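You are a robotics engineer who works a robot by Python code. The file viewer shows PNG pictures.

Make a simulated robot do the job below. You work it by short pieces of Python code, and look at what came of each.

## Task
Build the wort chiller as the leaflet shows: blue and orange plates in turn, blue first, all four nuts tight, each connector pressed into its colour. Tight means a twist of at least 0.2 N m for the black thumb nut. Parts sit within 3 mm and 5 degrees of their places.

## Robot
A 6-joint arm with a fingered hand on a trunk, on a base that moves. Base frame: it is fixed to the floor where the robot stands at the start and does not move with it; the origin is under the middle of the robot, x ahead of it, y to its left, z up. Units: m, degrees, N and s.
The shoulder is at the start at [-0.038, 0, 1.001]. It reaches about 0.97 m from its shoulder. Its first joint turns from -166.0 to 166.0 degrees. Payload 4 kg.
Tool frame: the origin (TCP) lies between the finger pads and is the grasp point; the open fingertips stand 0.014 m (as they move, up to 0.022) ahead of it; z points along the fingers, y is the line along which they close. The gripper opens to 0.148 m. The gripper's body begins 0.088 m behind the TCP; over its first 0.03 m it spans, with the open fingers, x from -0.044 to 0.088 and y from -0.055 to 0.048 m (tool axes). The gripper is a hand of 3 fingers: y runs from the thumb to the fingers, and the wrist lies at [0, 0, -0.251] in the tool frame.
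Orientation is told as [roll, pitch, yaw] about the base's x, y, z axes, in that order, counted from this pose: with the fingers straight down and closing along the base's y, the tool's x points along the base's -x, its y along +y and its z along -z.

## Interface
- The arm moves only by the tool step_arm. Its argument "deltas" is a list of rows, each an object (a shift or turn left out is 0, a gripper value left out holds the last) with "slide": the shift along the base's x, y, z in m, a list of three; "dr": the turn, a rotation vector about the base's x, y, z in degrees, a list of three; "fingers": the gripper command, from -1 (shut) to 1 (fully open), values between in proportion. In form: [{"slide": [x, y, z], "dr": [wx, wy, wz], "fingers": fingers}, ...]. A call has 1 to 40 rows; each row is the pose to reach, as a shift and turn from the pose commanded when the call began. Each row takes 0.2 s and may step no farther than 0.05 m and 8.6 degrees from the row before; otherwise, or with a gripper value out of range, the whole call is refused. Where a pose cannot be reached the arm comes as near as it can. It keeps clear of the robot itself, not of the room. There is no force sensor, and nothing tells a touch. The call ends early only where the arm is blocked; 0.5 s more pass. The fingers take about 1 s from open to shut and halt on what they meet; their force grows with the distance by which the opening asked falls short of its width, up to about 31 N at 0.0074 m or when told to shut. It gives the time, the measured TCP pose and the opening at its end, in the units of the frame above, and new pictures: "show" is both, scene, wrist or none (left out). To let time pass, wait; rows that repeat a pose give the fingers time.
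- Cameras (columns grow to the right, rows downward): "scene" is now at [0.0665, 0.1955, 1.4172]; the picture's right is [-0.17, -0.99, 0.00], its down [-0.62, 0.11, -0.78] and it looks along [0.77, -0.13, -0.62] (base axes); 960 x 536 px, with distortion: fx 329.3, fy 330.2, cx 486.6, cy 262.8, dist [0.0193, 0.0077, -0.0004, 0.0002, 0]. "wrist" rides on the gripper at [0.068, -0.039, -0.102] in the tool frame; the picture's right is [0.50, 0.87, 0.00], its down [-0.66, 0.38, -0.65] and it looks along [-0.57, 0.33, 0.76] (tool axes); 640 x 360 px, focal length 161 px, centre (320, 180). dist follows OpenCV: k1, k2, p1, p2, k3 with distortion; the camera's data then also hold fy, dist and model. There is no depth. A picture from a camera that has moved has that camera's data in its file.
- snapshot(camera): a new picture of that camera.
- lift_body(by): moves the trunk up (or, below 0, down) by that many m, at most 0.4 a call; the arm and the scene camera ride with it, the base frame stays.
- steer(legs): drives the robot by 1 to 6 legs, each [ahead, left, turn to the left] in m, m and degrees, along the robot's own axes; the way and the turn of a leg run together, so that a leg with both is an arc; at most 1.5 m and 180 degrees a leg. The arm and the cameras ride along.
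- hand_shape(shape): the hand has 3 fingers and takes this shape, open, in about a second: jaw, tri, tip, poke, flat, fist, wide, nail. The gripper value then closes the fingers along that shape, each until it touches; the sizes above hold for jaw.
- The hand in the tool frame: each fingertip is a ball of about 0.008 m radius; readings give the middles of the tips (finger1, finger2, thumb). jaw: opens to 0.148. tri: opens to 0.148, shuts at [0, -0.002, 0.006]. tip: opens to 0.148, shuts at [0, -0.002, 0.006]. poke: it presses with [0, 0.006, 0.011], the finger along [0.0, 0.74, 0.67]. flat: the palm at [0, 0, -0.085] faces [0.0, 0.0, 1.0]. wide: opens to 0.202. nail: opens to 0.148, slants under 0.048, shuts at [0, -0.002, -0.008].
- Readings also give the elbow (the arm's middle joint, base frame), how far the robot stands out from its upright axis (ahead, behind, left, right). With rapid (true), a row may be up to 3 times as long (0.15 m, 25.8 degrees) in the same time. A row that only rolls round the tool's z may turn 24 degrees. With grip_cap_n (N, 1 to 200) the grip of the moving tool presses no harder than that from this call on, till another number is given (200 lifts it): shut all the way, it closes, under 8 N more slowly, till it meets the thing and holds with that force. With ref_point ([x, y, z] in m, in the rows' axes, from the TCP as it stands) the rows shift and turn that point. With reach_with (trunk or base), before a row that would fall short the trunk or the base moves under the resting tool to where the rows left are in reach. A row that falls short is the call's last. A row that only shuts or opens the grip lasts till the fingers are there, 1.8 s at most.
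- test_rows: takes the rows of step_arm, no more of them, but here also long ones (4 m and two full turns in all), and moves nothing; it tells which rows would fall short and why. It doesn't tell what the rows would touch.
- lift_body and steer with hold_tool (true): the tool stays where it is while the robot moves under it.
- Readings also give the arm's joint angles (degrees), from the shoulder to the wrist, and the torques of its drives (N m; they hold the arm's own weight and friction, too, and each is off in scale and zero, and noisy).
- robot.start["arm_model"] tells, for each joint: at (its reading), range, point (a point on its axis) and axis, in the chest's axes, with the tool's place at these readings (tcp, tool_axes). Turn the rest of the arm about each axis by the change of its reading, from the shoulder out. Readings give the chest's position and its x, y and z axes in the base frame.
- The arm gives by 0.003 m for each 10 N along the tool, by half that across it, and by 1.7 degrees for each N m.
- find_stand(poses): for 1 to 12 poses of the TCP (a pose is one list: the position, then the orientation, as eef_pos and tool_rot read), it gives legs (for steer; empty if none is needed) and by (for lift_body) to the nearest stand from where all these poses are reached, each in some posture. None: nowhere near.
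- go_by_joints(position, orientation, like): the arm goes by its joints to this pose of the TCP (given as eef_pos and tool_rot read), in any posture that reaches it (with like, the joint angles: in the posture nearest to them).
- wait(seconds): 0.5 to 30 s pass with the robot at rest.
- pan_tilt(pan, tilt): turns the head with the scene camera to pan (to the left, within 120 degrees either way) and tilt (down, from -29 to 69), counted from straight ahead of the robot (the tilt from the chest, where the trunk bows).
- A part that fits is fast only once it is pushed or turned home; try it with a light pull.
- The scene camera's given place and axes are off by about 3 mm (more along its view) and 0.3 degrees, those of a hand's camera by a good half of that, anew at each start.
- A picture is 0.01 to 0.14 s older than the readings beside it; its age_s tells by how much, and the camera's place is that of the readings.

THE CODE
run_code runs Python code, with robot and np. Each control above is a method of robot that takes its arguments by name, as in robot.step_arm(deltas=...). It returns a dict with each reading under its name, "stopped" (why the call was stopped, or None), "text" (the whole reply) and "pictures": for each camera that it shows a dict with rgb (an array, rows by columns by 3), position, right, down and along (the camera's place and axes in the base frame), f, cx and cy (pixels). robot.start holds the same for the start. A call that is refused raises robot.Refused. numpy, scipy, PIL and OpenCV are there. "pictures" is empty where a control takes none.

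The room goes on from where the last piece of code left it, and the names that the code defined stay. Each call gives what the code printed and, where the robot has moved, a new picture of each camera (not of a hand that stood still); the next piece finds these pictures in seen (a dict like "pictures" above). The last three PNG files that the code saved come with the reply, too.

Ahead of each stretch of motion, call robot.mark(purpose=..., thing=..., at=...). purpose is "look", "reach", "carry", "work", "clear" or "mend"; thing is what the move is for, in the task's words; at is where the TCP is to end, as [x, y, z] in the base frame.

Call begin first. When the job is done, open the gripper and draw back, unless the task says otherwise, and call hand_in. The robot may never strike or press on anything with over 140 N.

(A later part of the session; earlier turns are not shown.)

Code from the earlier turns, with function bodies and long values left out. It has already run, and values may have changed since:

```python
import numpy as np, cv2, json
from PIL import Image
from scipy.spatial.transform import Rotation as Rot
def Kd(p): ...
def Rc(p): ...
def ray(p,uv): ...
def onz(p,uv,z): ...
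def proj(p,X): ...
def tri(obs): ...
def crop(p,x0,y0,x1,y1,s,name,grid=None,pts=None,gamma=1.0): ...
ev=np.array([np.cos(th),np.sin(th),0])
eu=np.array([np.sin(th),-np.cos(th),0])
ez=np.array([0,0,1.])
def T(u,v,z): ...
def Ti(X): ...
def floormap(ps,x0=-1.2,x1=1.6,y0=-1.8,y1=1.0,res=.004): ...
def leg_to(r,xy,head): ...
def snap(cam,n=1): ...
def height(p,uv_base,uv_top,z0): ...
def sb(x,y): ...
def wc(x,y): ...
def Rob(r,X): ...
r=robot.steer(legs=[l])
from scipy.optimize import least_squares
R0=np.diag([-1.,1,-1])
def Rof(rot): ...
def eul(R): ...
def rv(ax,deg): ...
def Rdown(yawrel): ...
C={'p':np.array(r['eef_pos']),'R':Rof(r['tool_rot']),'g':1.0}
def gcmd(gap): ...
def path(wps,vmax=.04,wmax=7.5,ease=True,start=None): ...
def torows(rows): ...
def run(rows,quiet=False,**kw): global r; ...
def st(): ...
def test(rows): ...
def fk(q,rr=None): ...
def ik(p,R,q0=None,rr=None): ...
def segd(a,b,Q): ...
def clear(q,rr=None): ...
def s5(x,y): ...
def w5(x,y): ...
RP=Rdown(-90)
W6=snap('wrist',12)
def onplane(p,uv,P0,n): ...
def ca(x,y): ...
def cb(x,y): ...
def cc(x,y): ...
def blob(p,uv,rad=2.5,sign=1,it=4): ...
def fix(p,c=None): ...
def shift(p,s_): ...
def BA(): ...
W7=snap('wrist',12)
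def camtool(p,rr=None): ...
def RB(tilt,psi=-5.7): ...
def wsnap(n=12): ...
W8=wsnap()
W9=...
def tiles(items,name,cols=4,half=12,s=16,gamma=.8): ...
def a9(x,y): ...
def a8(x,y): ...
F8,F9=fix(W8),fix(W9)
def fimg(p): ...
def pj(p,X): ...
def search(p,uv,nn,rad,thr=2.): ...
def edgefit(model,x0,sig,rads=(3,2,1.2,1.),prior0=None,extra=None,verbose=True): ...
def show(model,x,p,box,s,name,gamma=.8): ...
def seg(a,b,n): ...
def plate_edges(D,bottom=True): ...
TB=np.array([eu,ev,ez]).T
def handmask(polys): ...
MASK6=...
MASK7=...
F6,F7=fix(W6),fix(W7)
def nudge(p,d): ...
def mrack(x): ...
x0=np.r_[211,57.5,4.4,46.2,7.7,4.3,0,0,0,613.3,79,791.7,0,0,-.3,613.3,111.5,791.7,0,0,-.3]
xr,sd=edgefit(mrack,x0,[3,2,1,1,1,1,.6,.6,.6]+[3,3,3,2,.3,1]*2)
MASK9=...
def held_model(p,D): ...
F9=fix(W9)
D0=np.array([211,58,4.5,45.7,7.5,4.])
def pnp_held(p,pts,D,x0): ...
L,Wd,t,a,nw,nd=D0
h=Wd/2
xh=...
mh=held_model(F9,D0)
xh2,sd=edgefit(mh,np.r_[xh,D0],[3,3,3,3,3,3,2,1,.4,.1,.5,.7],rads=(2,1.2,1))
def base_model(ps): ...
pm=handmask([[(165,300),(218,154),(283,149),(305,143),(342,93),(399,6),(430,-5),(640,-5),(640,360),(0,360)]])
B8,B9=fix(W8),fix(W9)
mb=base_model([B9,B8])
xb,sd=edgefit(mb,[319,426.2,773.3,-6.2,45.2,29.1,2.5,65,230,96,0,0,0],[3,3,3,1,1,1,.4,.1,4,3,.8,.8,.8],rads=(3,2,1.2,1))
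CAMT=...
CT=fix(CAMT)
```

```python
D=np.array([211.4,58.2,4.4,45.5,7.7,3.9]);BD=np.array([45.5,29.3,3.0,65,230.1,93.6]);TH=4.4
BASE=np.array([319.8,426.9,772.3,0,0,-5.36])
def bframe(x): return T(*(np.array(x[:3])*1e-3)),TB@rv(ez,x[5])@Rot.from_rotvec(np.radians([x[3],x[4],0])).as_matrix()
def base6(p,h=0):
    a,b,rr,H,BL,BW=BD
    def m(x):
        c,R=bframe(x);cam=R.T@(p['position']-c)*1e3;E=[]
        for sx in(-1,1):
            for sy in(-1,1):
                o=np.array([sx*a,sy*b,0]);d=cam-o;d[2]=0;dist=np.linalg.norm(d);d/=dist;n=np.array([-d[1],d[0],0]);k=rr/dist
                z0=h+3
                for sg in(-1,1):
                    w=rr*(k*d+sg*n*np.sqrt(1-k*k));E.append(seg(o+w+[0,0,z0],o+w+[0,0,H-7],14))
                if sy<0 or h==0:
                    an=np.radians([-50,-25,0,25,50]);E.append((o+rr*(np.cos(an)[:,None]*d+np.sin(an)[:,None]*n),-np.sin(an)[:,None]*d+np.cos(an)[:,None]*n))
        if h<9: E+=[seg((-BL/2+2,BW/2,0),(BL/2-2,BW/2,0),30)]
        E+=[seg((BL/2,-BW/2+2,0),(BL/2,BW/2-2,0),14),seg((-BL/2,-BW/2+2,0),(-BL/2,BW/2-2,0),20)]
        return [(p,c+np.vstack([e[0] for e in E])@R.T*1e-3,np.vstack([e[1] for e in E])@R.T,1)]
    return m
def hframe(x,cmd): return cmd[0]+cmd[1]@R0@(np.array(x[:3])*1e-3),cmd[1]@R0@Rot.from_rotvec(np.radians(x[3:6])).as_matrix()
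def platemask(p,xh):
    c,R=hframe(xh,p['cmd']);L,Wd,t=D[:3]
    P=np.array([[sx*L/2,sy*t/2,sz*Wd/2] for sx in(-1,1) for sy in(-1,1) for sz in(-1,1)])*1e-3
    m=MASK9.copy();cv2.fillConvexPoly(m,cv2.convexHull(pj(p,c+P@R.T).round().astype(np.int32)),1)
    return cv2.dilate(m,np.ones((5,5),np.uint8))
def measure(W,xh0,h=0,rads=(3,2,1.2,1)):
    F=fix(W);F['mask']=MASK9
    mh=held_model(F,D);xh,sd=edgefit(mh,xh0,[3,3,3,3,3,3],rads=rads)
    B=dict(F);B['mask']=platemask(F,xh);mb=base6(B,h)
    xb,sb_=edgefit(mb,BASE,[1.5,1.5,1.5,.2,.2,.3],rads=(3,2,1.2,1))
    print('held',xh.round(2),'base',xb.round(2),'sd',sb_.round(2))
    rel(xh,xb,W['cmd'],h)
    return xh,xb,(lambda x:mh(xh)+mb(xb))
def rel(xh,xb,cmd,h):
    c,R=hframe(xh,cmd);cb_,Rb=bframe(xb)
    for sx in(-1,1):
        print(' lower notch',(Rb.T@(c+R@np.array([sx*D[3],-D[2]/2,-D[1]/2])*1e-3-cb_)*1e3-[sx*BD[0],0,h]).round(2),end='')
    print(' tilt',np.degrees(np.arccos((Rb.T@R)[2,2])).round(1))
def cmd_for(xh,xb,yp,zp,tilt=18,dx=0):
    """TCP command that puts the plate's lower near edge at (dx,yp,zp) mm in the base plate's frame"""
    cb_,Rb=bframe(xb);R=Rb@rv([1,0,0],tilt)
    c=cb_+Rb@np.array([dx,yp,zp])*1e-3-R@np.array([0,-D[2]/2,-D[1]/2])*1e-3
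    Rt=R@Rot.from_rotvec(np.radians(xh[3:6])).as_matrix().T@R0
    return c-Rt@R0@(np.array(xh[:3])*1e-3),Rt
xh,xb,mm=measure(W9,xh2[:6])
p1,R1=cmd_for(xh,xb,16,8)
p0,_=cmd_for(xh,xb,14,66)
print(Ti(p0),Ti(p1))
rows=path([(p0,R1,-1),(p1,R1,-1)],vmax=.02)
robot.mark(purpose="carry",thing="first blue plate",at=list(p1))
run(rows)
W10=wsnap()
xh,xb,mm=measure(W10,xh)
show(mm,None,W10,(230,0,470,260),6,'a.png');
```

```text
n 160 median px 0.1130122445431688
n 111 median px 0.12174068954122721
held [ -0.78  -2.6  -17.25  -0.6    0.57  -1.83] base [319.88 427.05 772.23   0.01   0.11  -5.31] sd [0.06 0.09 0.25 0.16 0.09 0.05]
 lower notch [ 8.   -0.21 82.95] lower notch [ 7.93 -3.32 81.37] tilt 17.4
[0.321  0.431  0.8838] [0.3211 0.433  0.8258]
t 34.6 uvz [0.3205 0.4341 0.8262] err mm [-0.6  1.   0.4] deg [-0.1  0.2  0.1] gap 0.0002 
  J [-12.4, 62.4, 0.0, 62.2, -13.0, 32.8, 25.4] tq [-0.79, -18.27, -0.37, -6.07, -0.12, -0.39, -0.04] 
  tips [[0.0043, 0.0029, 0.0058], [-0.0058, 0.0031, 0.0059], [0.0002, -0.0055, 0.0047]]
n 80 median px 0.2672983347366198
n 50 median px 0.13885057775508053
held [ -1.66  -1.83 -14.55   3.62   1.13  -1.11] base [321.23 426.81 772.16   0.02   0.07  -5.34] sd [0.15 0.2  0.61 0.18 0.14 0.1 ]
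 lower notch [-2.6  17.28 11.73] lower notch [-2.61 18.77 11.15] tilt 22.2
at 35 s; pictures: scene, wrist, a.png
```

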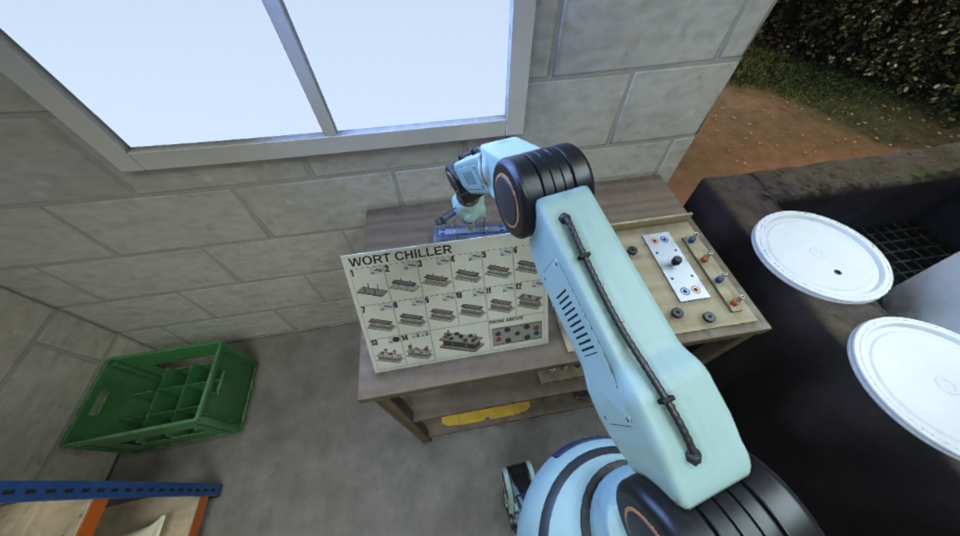

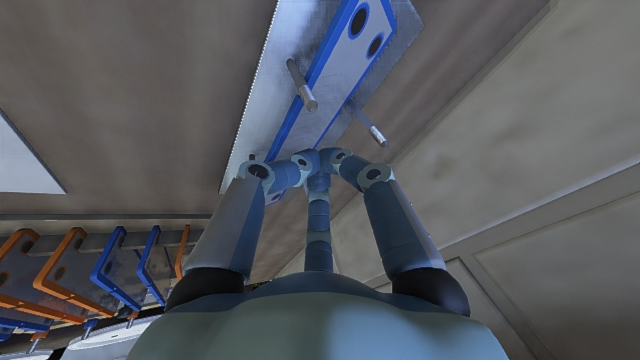

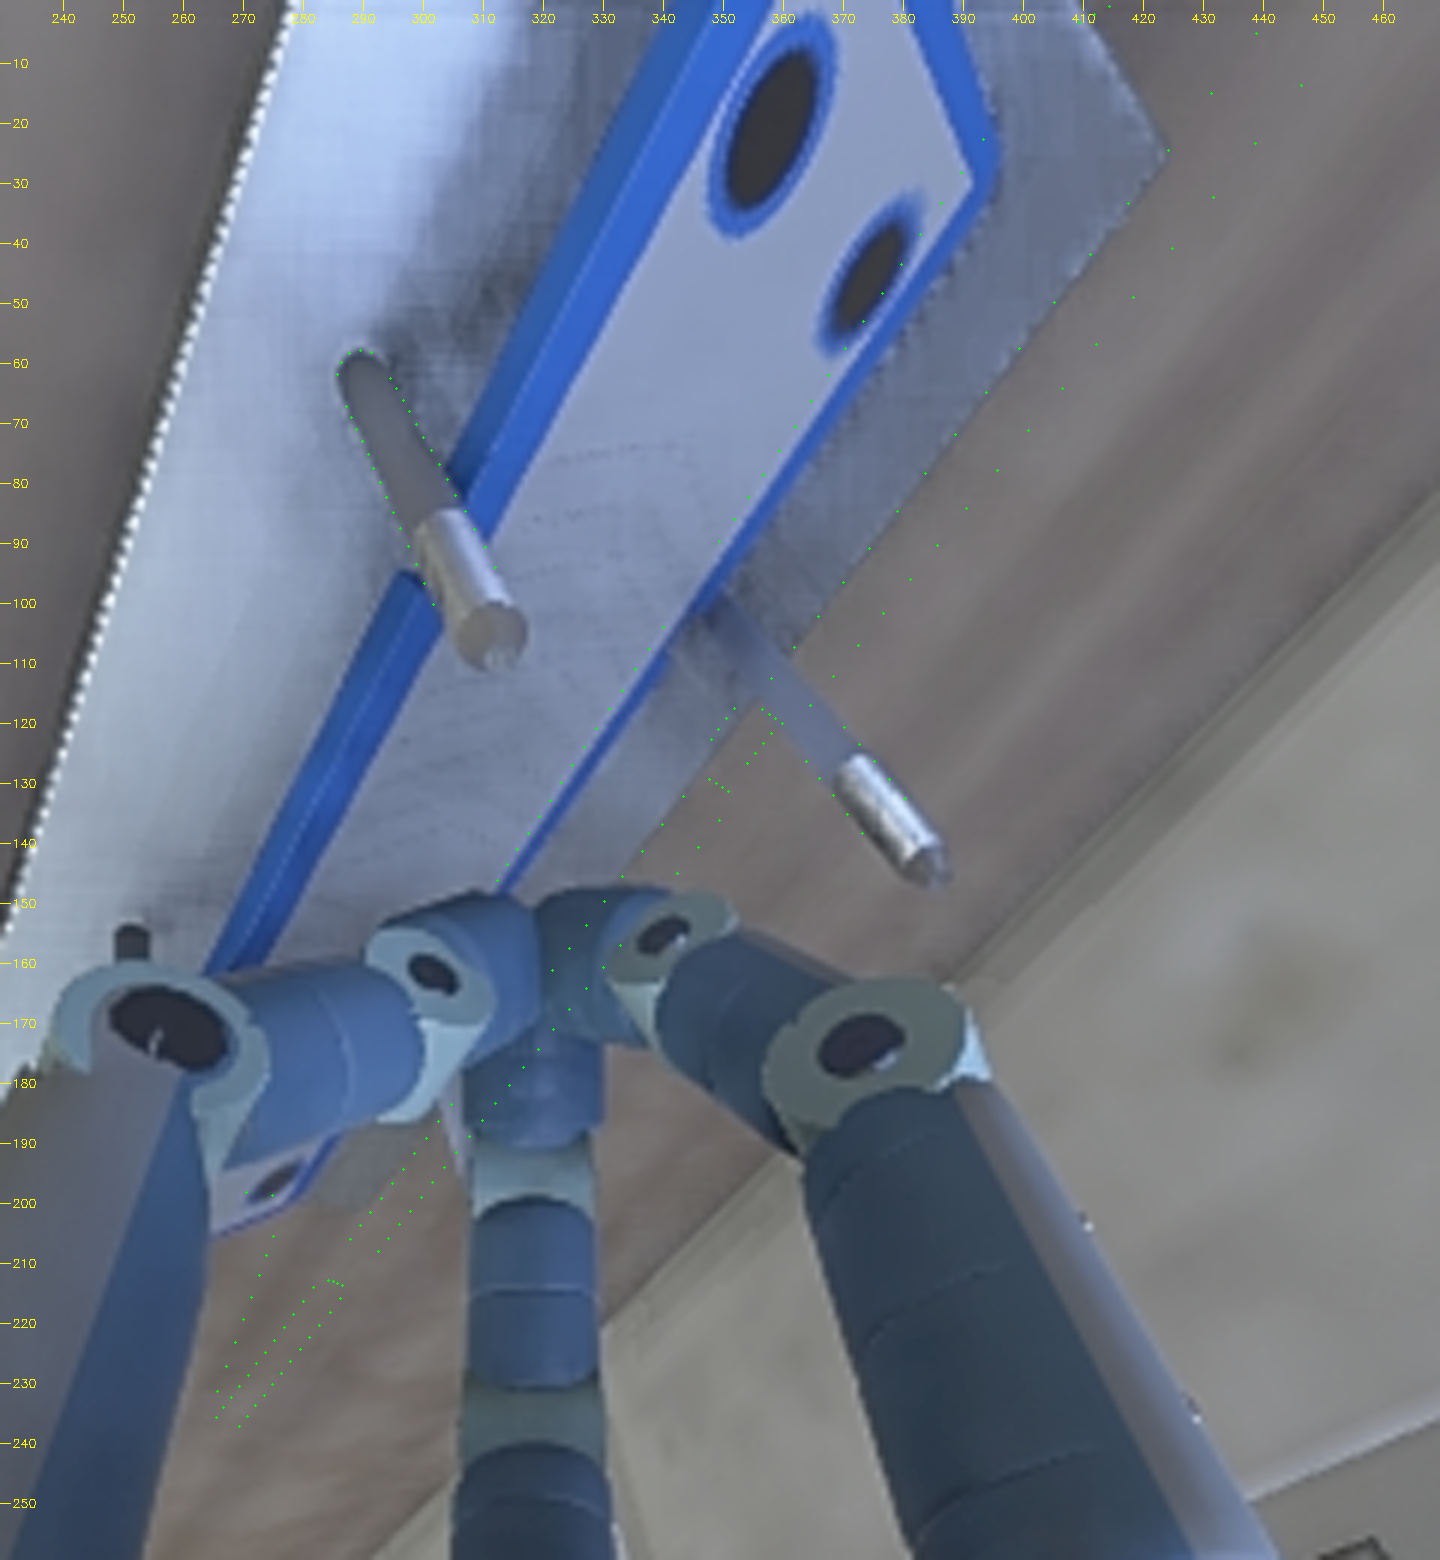

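```python
crop(W10,270,0,430,160,9,'a.png',grid=10,gamma=.8)
S10=snap('scene',6);crop(S10,420,180,530,260,12,'b.png',grid=10)
F=fix(W10);cb_,Rb=bframe(xb)
def inB(X): return Rb.T@(X-cb_)*1e3
def a10(x,y): return (230+x/6-.5,y/6-.5)
for z in (4.4,8,12,16,20,30):
    print(z,[inB(onplane(F,a10(*uv),cb_+Rb[:,2]*z*1e-3,Rb[:,2])).round(1)[:2] for uv in [(425,598),(715,0),(240,960),(765,130),(870,280),(670,655),(998,170),(275,1180)]])
```

```text
4.4 [array([-27.8, -12.4]), array([-92. , -13.6]), array([ 42.3, -12.6]), array([-88. ,  -2.3]), array([-85.7,  18.9]), array([-37.3,  25.8]), array([-101.1,   25.3]), array([103.2,  17.9])]
8 [array([-28.9, -13.7]), array([-91.3, -14.9]), array([ 39.3, -13.9]), array([-87.5,  -4. ]), array([-85.2,  16.7]), array([-38.1,  23.4]), array([-100.2,   22.9]), array([98.6, 15.7])]
12 [array([-30.1, -15.3]), array([-90.6, -16.4]), array([ 36. , -15.4]), array([-86.9,  -5.8]), array([-84.7,  14.3]), array([-39. ,  20.7]), array([-99.2,  20.2]), array([93.5, 13.3])]
16 [array([-31.3, -16.8]), array([-89.9, -17.9]), array([ 32.8, -17. ]), array([-86.3,  -7.6]), array([-84.2,  11.8]), array([-39.9,  18.1]), array([-98.2,  17.6]), array([88.4, 10.9])]
20 [array([-32.5, -18.3]), array([-89.2, -19.4]), array([ 29.5, -18.5]), array([-85.7,  -9.4]), array([-83.6,   9.4]), array([-40.8,  15.4]), array([-97.2,  14.9]), array([83.3,  8.5])]
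30 [array([-35.4, -22.1]), array([-87.4, -23.1]), array([ 21.2, -22.3]), array([-84.2, -14. ]), array([-82.3,   3.2]), array([-43.1,   8.8]), array([-94.7,   8.3]), array([70.5,  2.4])]
at 35 s; pictures: a.png, b.png
```

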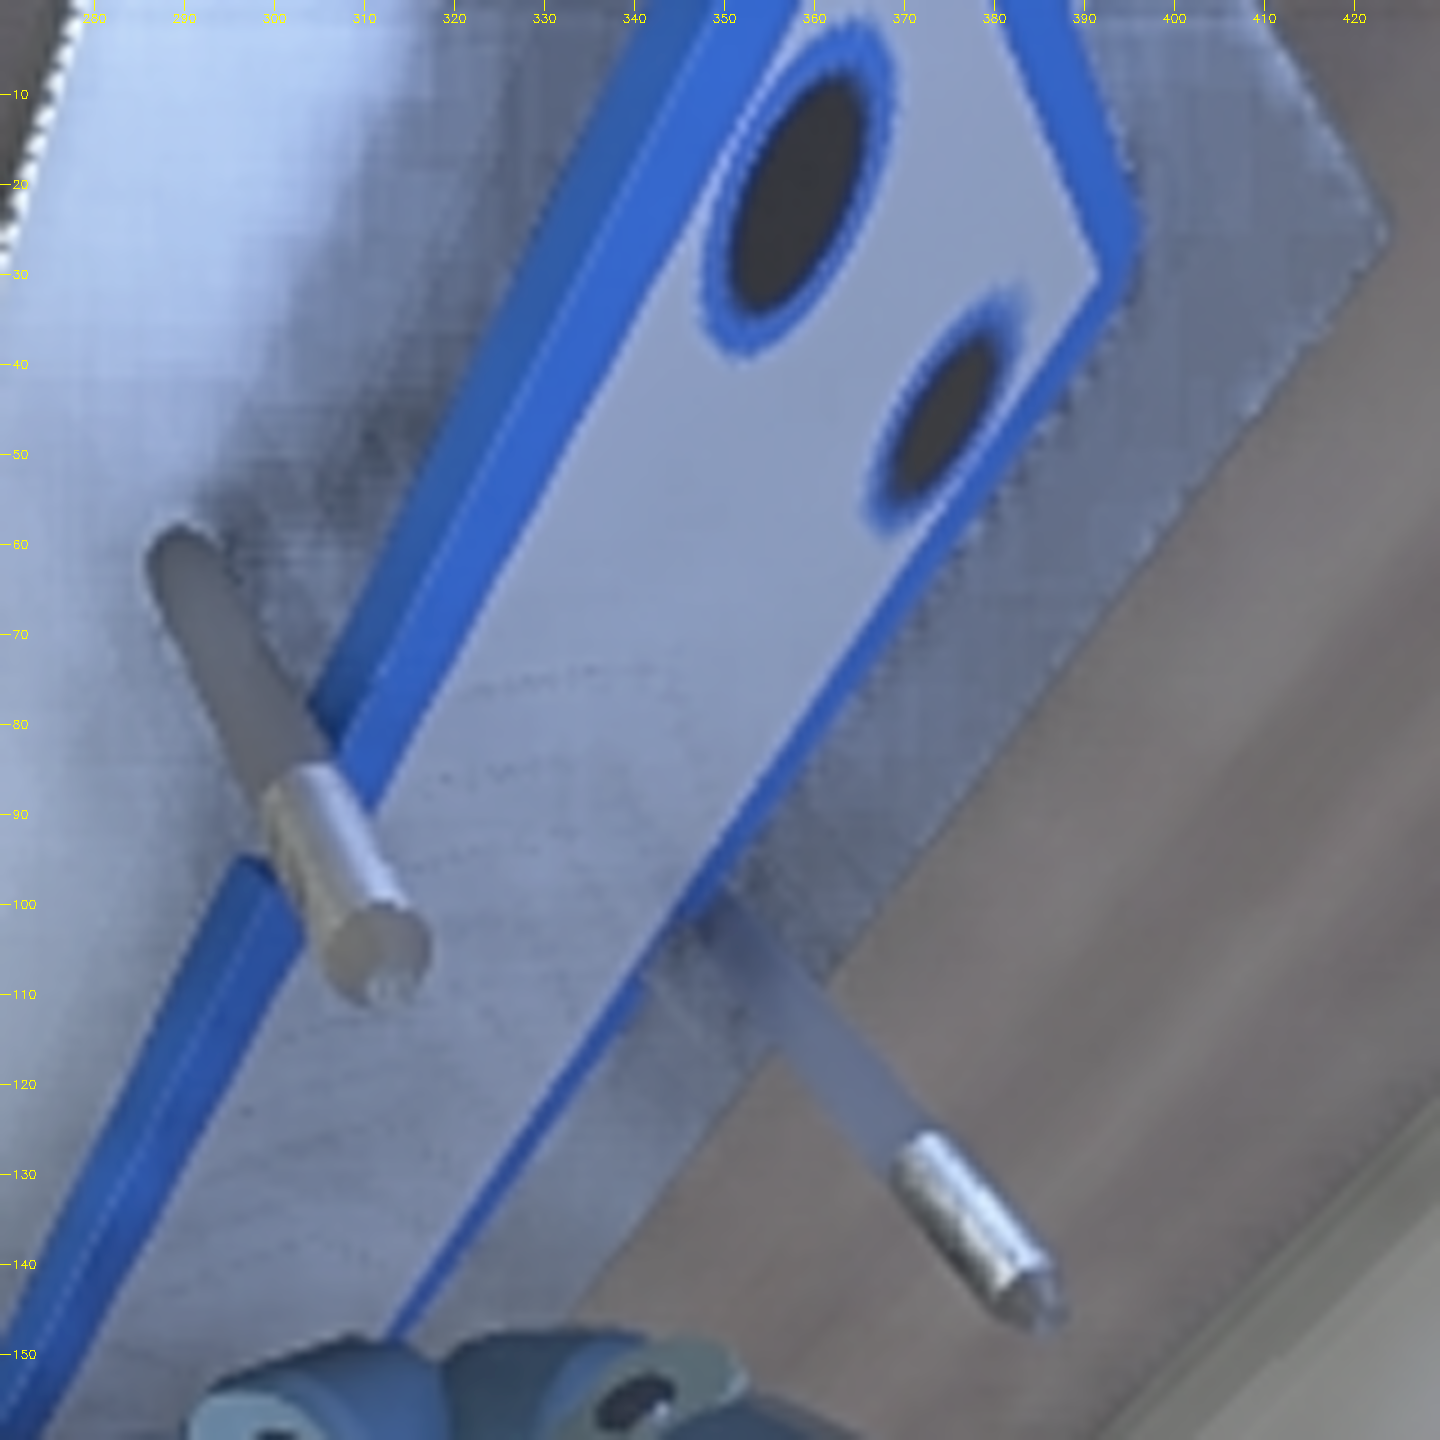

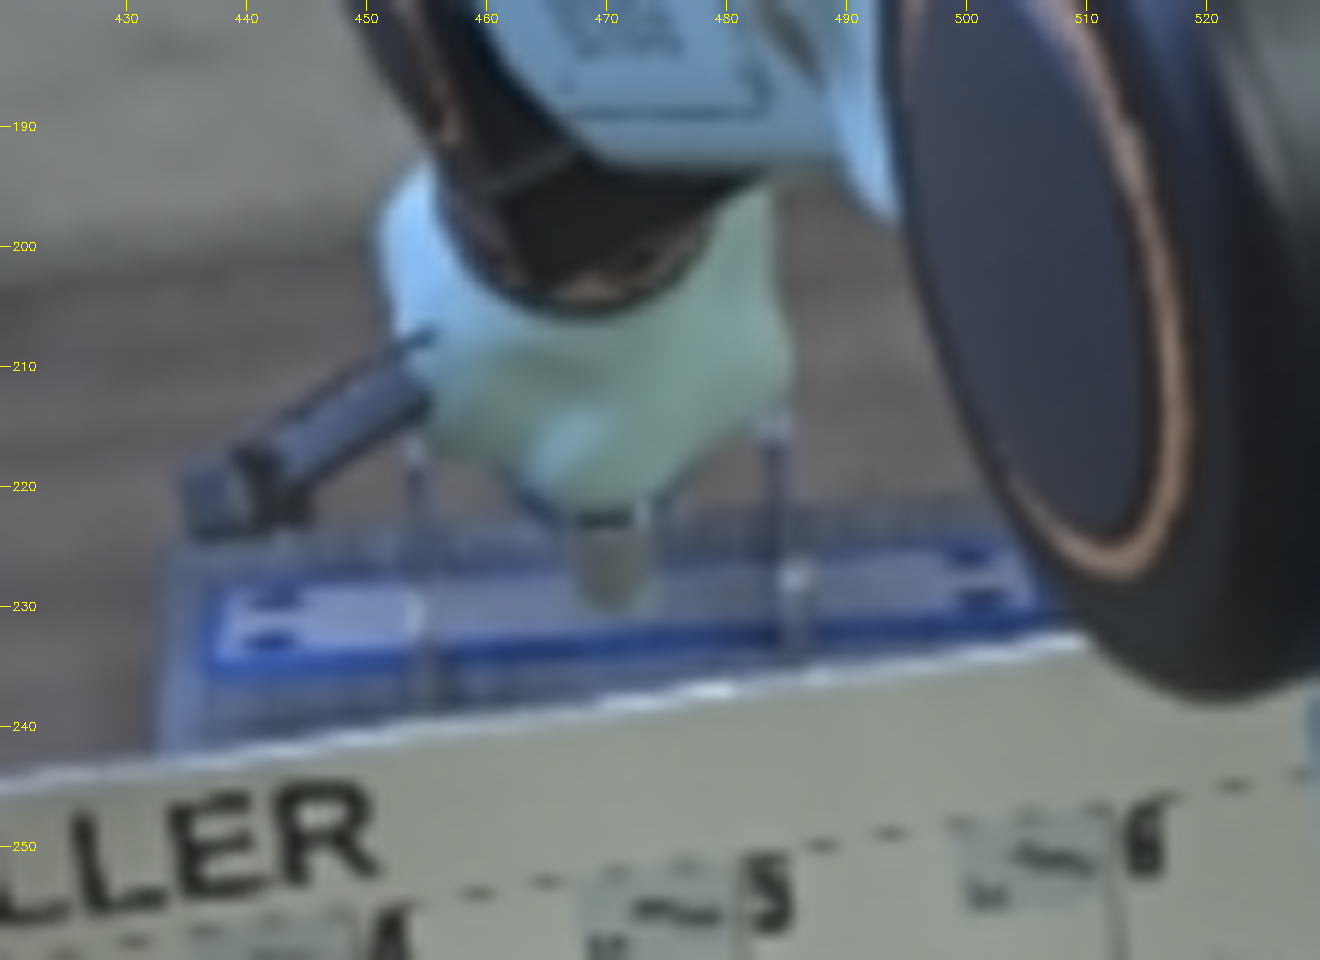

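```python
def lying_edges(D):
    # frame as the base plate's: x along, y across (far +), z up, origin in the plate's middle
    L,Wd,t,a,nw,nd=D;E=[];h=Wd/2
    for x0,x1,n in [(-L/2+7,-a-nw/2-3,16),(-a+nw/2+3,a-nw/2-3,24),(a+nw/2+3,L/2-7,12)]:
        E+=[seg((x0,-h,-t/2),(x1,-h,-t/2),n),seg((x0,h,t/2),(x1,h,t/2),n),seg((x0,-h,t/2),(x1,-h,t/2),n//2)]
    E+=[seg((-L/2,-h+7,t/2),(-L/2,h-7,t/2),14),seg((L/2,-h+7,t/2),(L/2,h-7,t/2),10)]
    E+=[seg((x+nw/2,-h,-t/2+.7),(x+nw/2,-h,t/2-.7),3) for x in (-a,a)]
    return np.vstack([e[0] for e in E])*1e-3,np.vstack([e[1] for e in E])
def lying_model(p,xb):
    cb_,Rb=bframe(xb);P,Tn=lying_edges(D)
    def m(x):
        R=Rb@Rot.from_rotvec(np.radians(x[3:6])).as_matrix();return [(p,cb_+Rb@x[:3]*1e-3+P@R.T,Tn@R.T,1)]
    return m
F=fix(W10);F['mask']=cv2.dilate(MASK9,np.ones((3,3),np.uint8))
ml=lying_model(F,xb)
xl,sd=edgefit(ml,[4,0,17.3,-31,0,0],[3,3,3,5,1,2],rads=(4,3,2,1.2,1));print(xl,sd)
show(ml,xl,W10,(240,0,430,220),7,'a.png');
```

```text
n 88 median px 0.10541856325628825
[  3.3412  -1.7262  18.3817 -33.42    -0.2079  -0.2744] [0.0799 0.1563 0.2723 0.1063 0.0903 0.1043]
at 35 s; pictures: a.png
```

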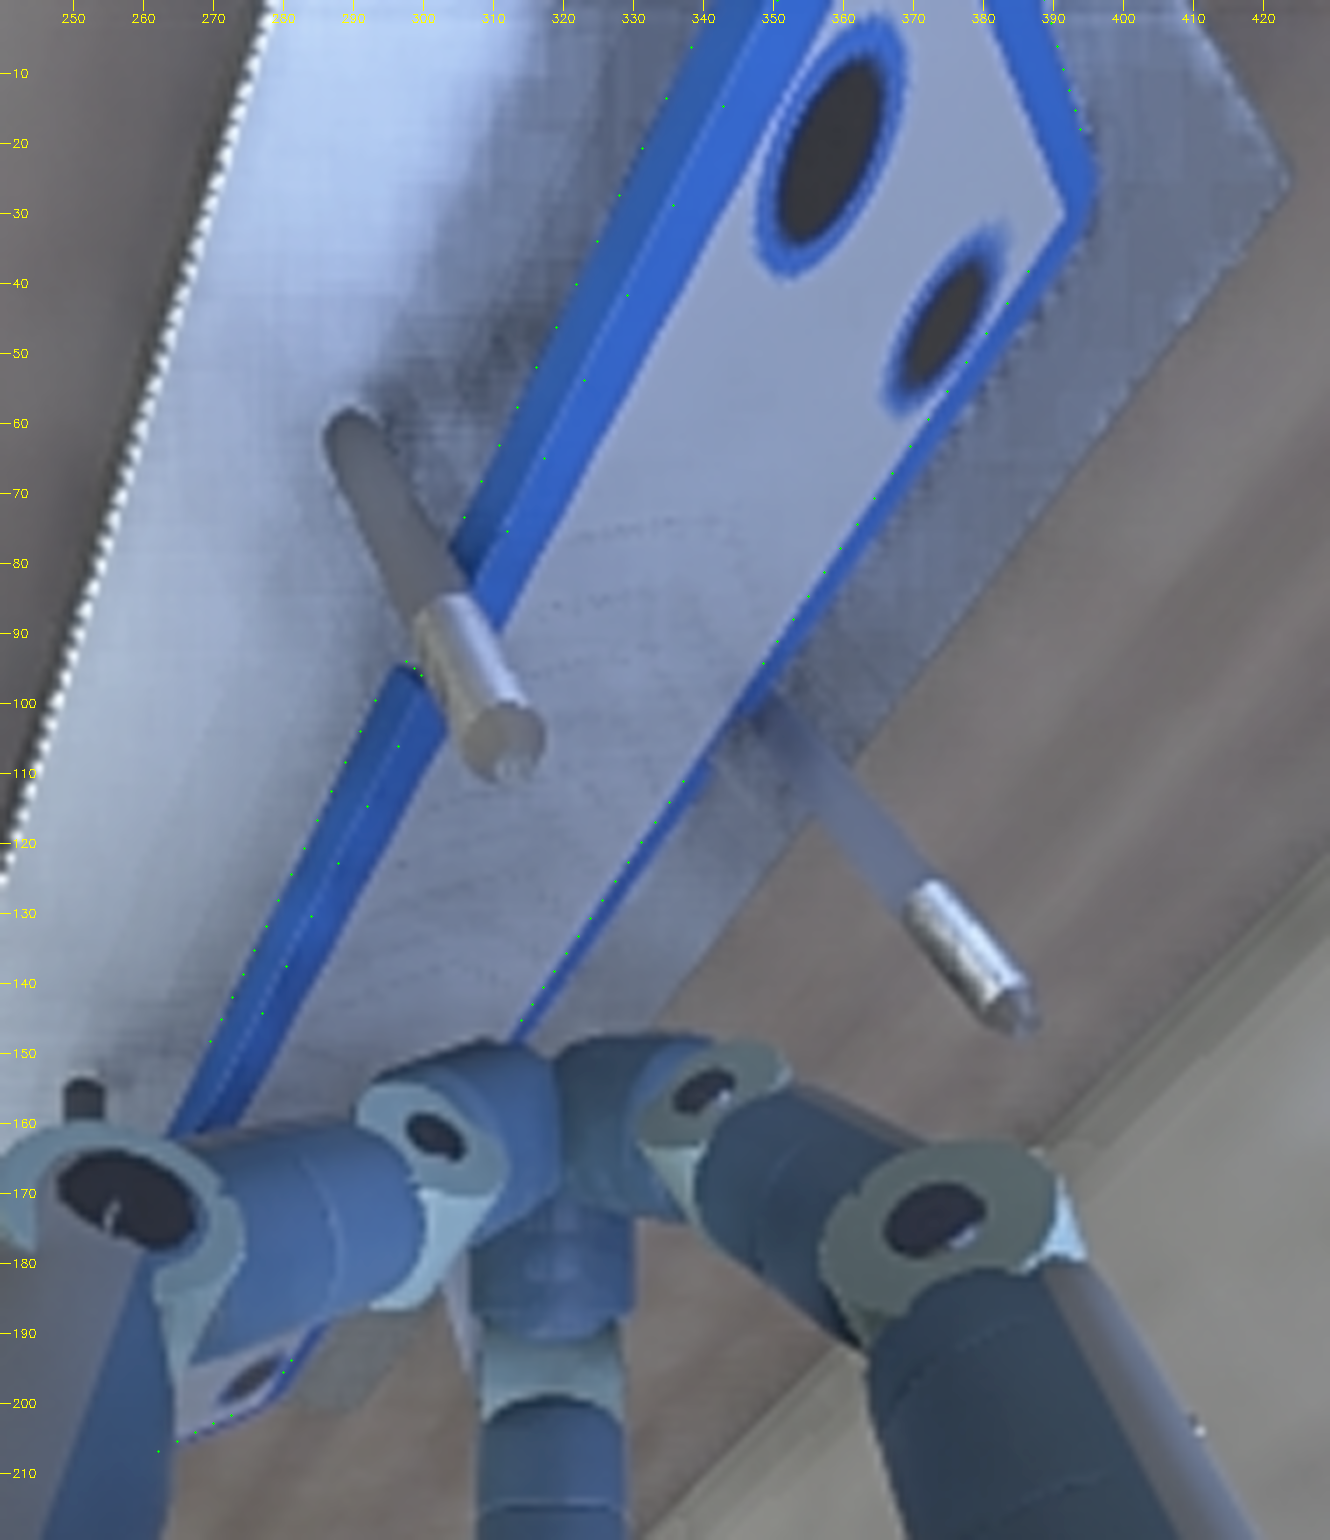

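```python
BASE=np.array([320.5,426.9,772.2,0,0,-5.34]);CB,RBB=bframe(BASE)
def Bp(x,y,z): return CB+RBB@np.array([x,y,z])*1e-3
def Bi(X): return RBB.T@(np.array(X)-CB)*1e3
def RT(tilt): return RBB@rv([1,0,0],tilt)@R0
R18=RT(18)
def tcp_thumb(x,y,z,gap,R=R18): return Bp(x,y,z)-R@np.array([0,-(gap/2+.008),.006])
gp=.045
rows=path([(Bp(12,6,84),R18,-1),(Bp(75,20,88),R18,gcmd(.02)),(tcp_thumb(124,-2,62,gp),R18,gcmd(gp)),(tcp_thumb(123,-2,17,gp),R18,gcmd(gp),.025)])
print(len(rows),test(rows),Bi(rows[-1][0]))
robot.mark(purpose="mend",thing="first blue plate",at=list(rows[-1][0]))
run(rows)
W11=wsnap()
F=fix(W11)
ml=lying_model(F,BASE);show(ml,xl,W11,(180,0,460,260),5,'a.png');
print(Bi(np.array(r['eef_pos'])+Rof(r['tool_rot'])@np.array(r['fingertips'][2])))
```

```text
8 every row is in reach
 [123.      25.1531  32.1314]
t 36.5 uvz [0.4462 0.4398 0.8033] err mm [ 0.9 -0.7 -1. ] deg [-0.1  0.1 -0.3] gap 0.045 
  J [-1.3, 63.9, 0.0, 62.9, -4.2, 29.9, 9.9] tq [-0.63, -18.71, -0.4, -5.98, -0.08, -0.4, -0.05] 
  tips [[0.0256, 0.0152, 0.0044], [-0.0259, 0.0152, 0.0058], [0.0004, -0.0298, 0.006]]
[123.3985  -1.9324  16.2319]
at 37 s; pictures: scene, wrist, a.png
```

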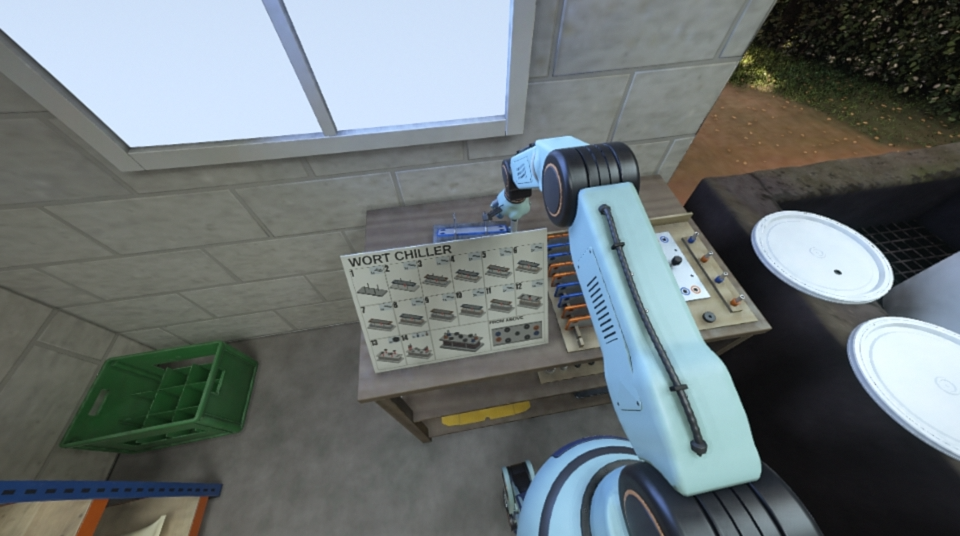

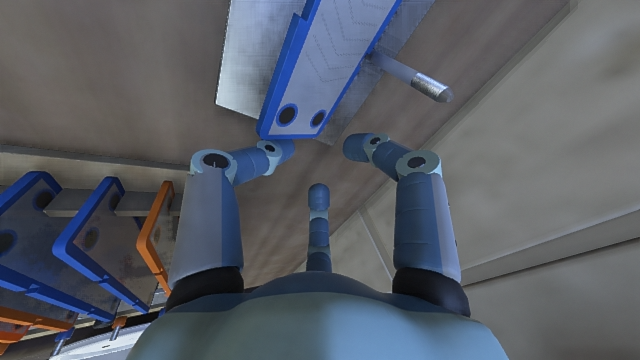

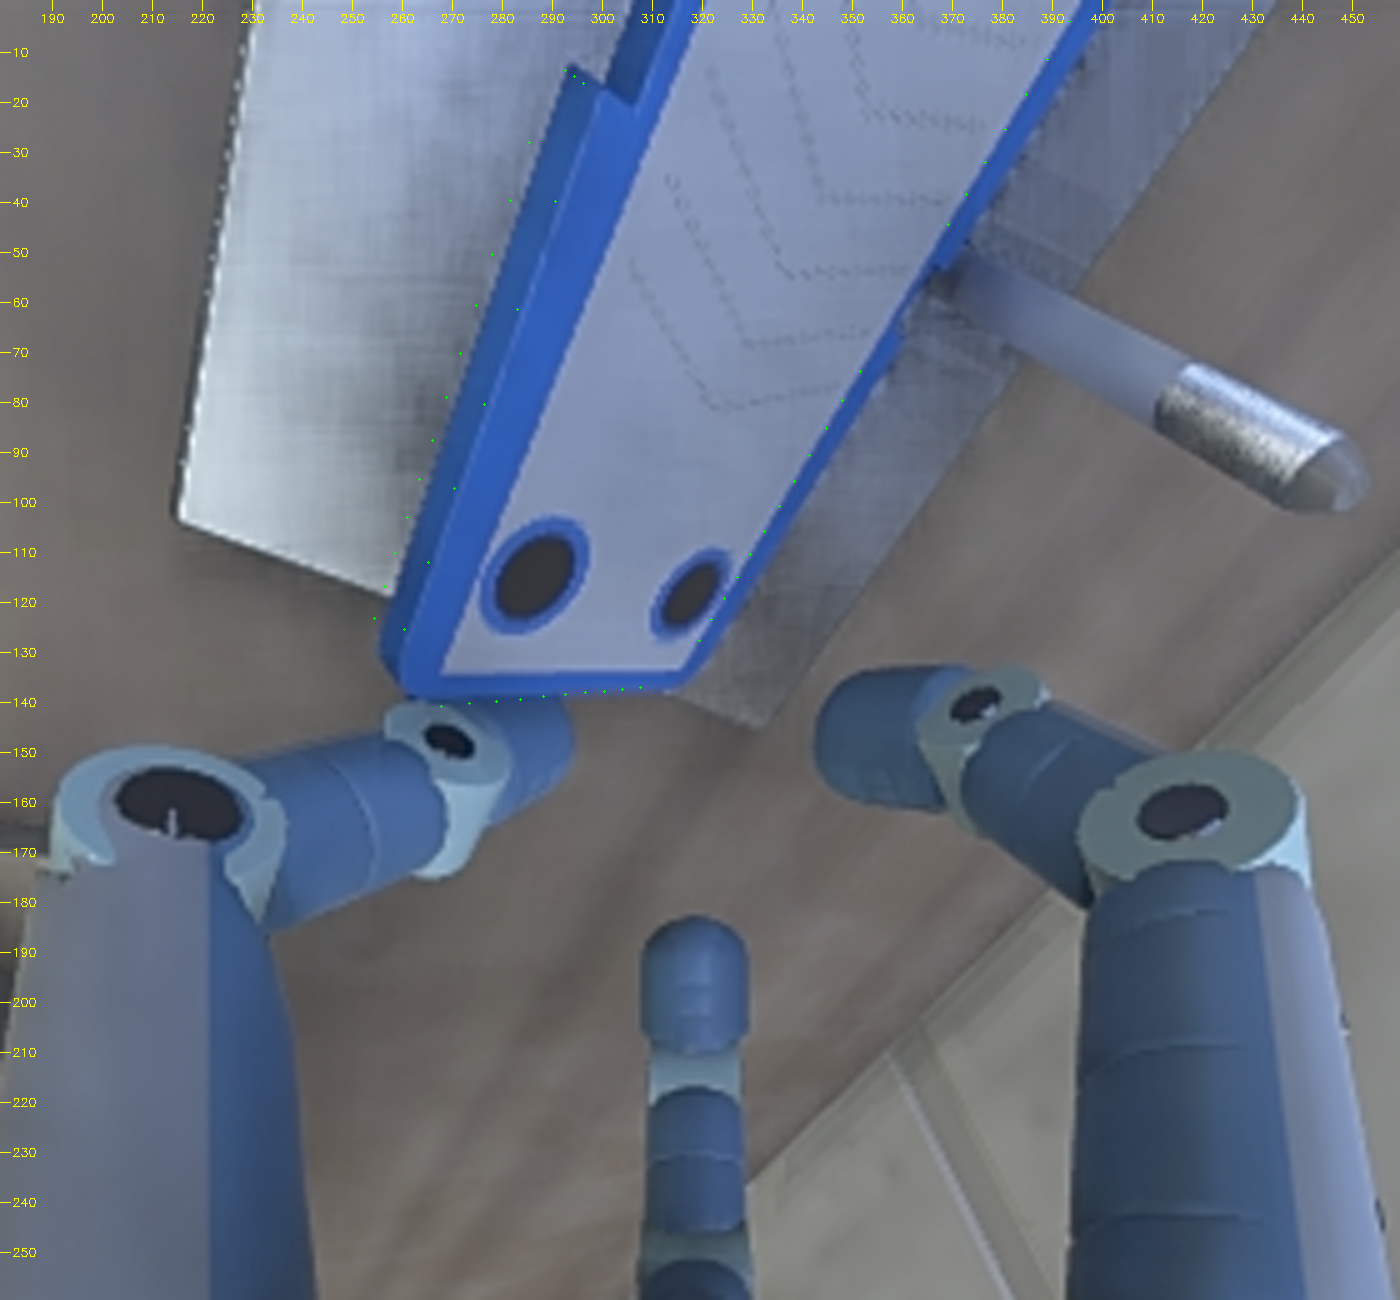

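```python
pp=tcp_thumb(114.0,-2,17,gp)
robot.mark(purpose="mend",thing="first blue plate",at=list(pp))
run(path([(tcp_thumb(118.5,-2,17,gp),R18,gcmd(gp),.005),(pp,R18,gcmd(gp),.0016)],ease=False))
W12=wsnap()
F=fix(W12)
ml=lying_model(F,BASE);show(ml,np.array([0,0,2.2,0,0,0]),W12,(180,0,460,260),5,'a.png');
print(Bi(np.array(r['eef_pos'])+Rof(r['tool_rot'])@np.array(r['fingertips'][2])))
```

```text
t 37.7 uvz [0.4353 0.4432 0.8038] err mm [-1.   1.8 -0.5] deg [-0.   0.  -0.3] gap 0.045 
  J [-2.2, 64.2, 0.0, 62.2, -4.9, 30.3, 11.3] tq [-0.76, -18.16, -0.34, -6.21, -0.05, -0.36, -0.04] 
  tips [[0.0256, 0.0152, 0.0044], [-0.0259, 0.0152, 0.0058], [0.0004, -0.0298, 0.006]]
[112.2894   0.4126  16.685 ]
at 38 s; pictures: scene, wrist, a.png
```

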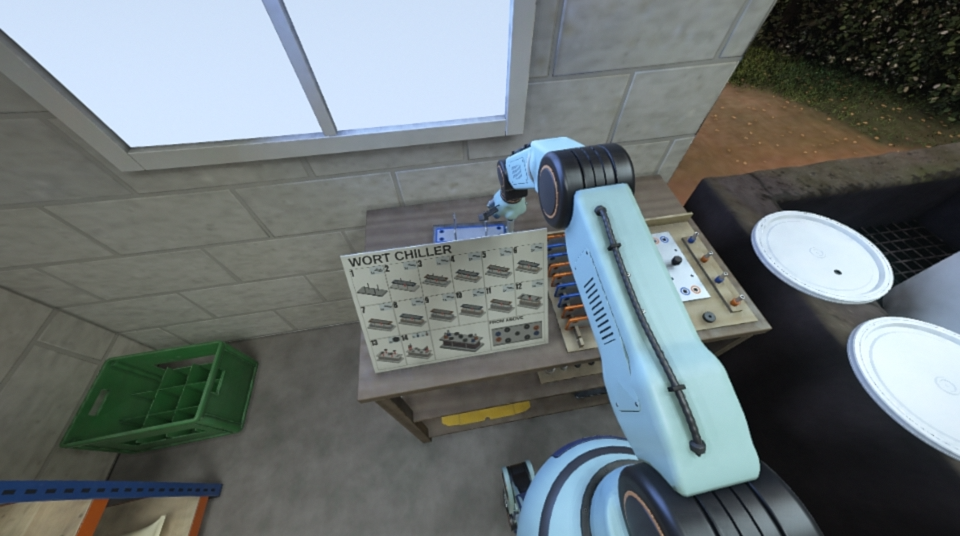

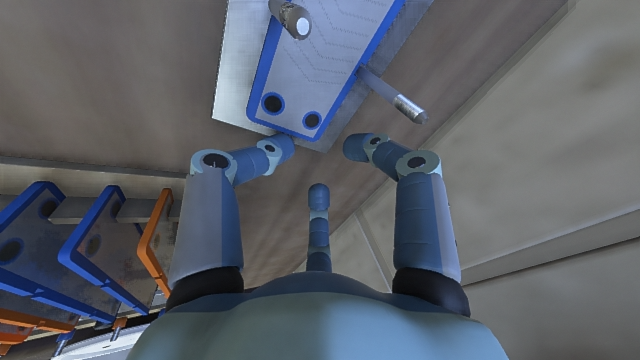

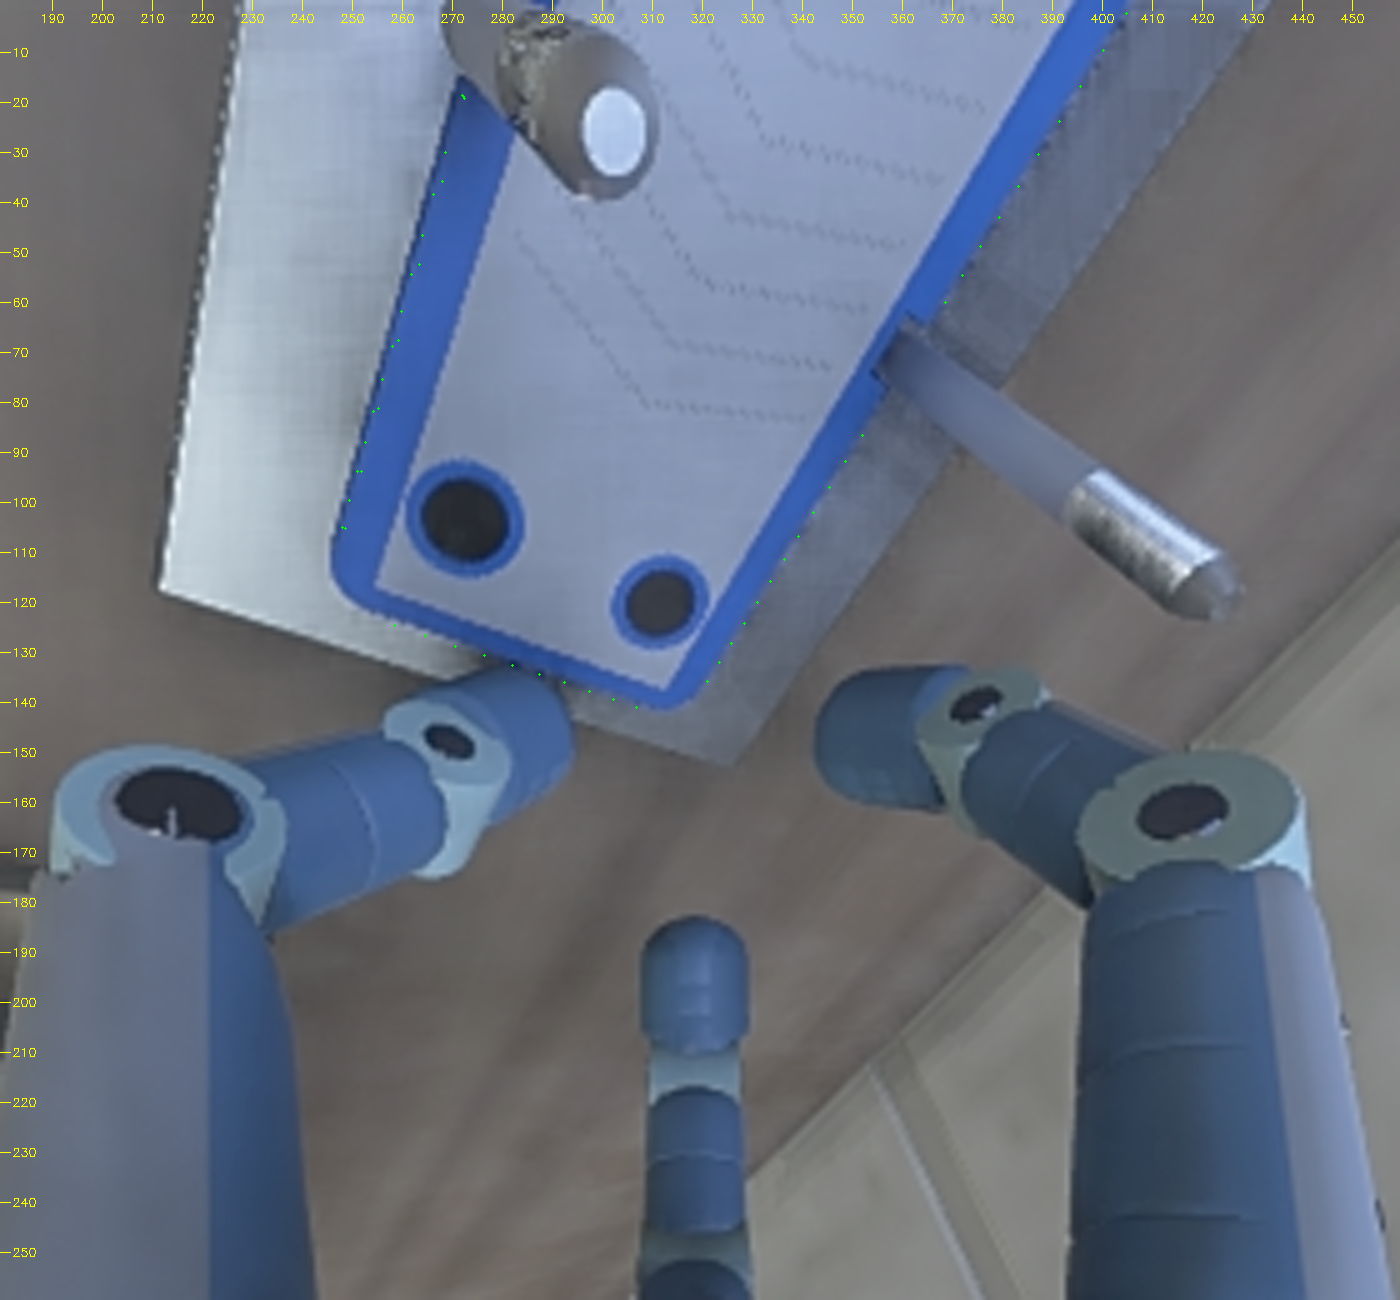

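```python
PV={k:.0452+.03245*(k-1) for k in range(1,11)};PU=.6130;PZ=.8130
def smooth(pts,n=2):
    """Chaikin corner cutting of (p,R,g,v) waypoints, ends kept"""
    def mix(a,b,t):
        d=Rot.from_matrix(b[1]@a[1].T).as_rotvec();return (a[0]+(b[0]-a[0])*t,Rot.from_rotvec(d*t).as_matrix()@a[1],a[2]+(b[2]-a[2])*t,a[3]+(b[3]-a[3])*t)
    out=[pts[0]]
    for a,b,c in zip(pts,pts[1:],pts[2:]):
        rad=b[4] if len(b)>4 else .03
        ta=min(.5,rad/max(np.linalg.norm(a[0]-b[0]),1e-6));tc=min(.5,rad/max(np.linalg.norm(c[0]-b[0]),1e-6))
        A_,C_=mix(b,a,ta),mix(b,c,tc)
        for t in np.linspace(0,1,7): out.append(mix(mix(A_,b,t),mix(b,C_,t),t))
    out.append(pts[-1]);dense=[out[0][:4]]
    for a,b in zip(out,out[1:]): dense+=[mix(a,b,t) for t in np.linspace(0,1,9)[1:]]
    return dense
def flow(wps,v0=.015,wmax=7.5):
    """wps: (p,R,g,speed per row[,corner radius]); rounded corners, rows at even time steps"""
    pts=[(C['p'],C['R'],C['g'],v0)]+[(np.array(w[0],float),)+tuple(w[1:]) for w in wps]
    d=smooth(pts)
    dt=[max(np.linalg.norm(b[0]-a[0])/((a[3]+b[3])/2),np.degrees(Rot.from_matrix(b[1]@a[1].T).magnitude())/wmax,1e-9) for a,b in zip(d,d[1:])]
    t=np.r_[0,np.cumsum(dt)];n=max(1,int(np.ceil(t[-1])));rows=[]
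    for x in np.linspace(0,t[-1],n+1)[1:]:
        i=min(np.searchsorted(t,x)-1,len(dt)-1);f=min(1,(x-t[i])/dt[i]);a,b=d[i],d[i+1]
        g_=a[2]+(b[2]-a[2])*f
        rows.append((a[0]+(b[0]-a[0])*f,Rot.from_rotvec(Rot.from_matrix(b[1]@a[1].T).as_rotvec()*f).as_matrix()@a[1],float(np.clip(round(g_,6),-1,1))))
    return rows
def to_rack(k,first,gap=.024,dv=0,z=PZ):
    pg=T(PU,PV[k]+.0042+dv,z);g_=gcmd(gap)
    w=first+[(T(.56,.39,.89),RB(8,-2),g_,.048,.06)]
    w+=[(pg+[0,0,.06],RP,g_,.04,.025),(pg,RP,g_,.01)]
    return pg,flow(w)
pg,rows=to_rack(2,[(C['p']+RBB@[.012,0,.075],R18,C['g'],.04)])
print(len(rows),test(rows));print(np.array([Ti(x[0]) for x in rows]))
```

```text
16 every row is in reach

[[0.439  0.4411 0.8208]
 [0.4425 0.4408 0.8431]
 [0.453  0.4376 0.8713]
 [0.4856 0.4234 0.8829]
 [0.5227 0.4052 0.8863]
 [0.5532 0.3747 0.8879]
 [0.5694 0.334  0.8869]
 [0.577  0.2914 0.8846]
 [0.5841 0.2497 0.8823]
 [0.5911 0.209  0.88  ]
 [0.598  0.1693 0.8778]
 [0.6046 0.1305 0.8757]
 [0.611  0.0932 0.871 ]
 [0.613  0.0819 0.8445]
 [0.613  0.0819 0.8251]
 [0.613  0.0819 0.813 ]]
at 38 s; pictures: scene, wrist
```

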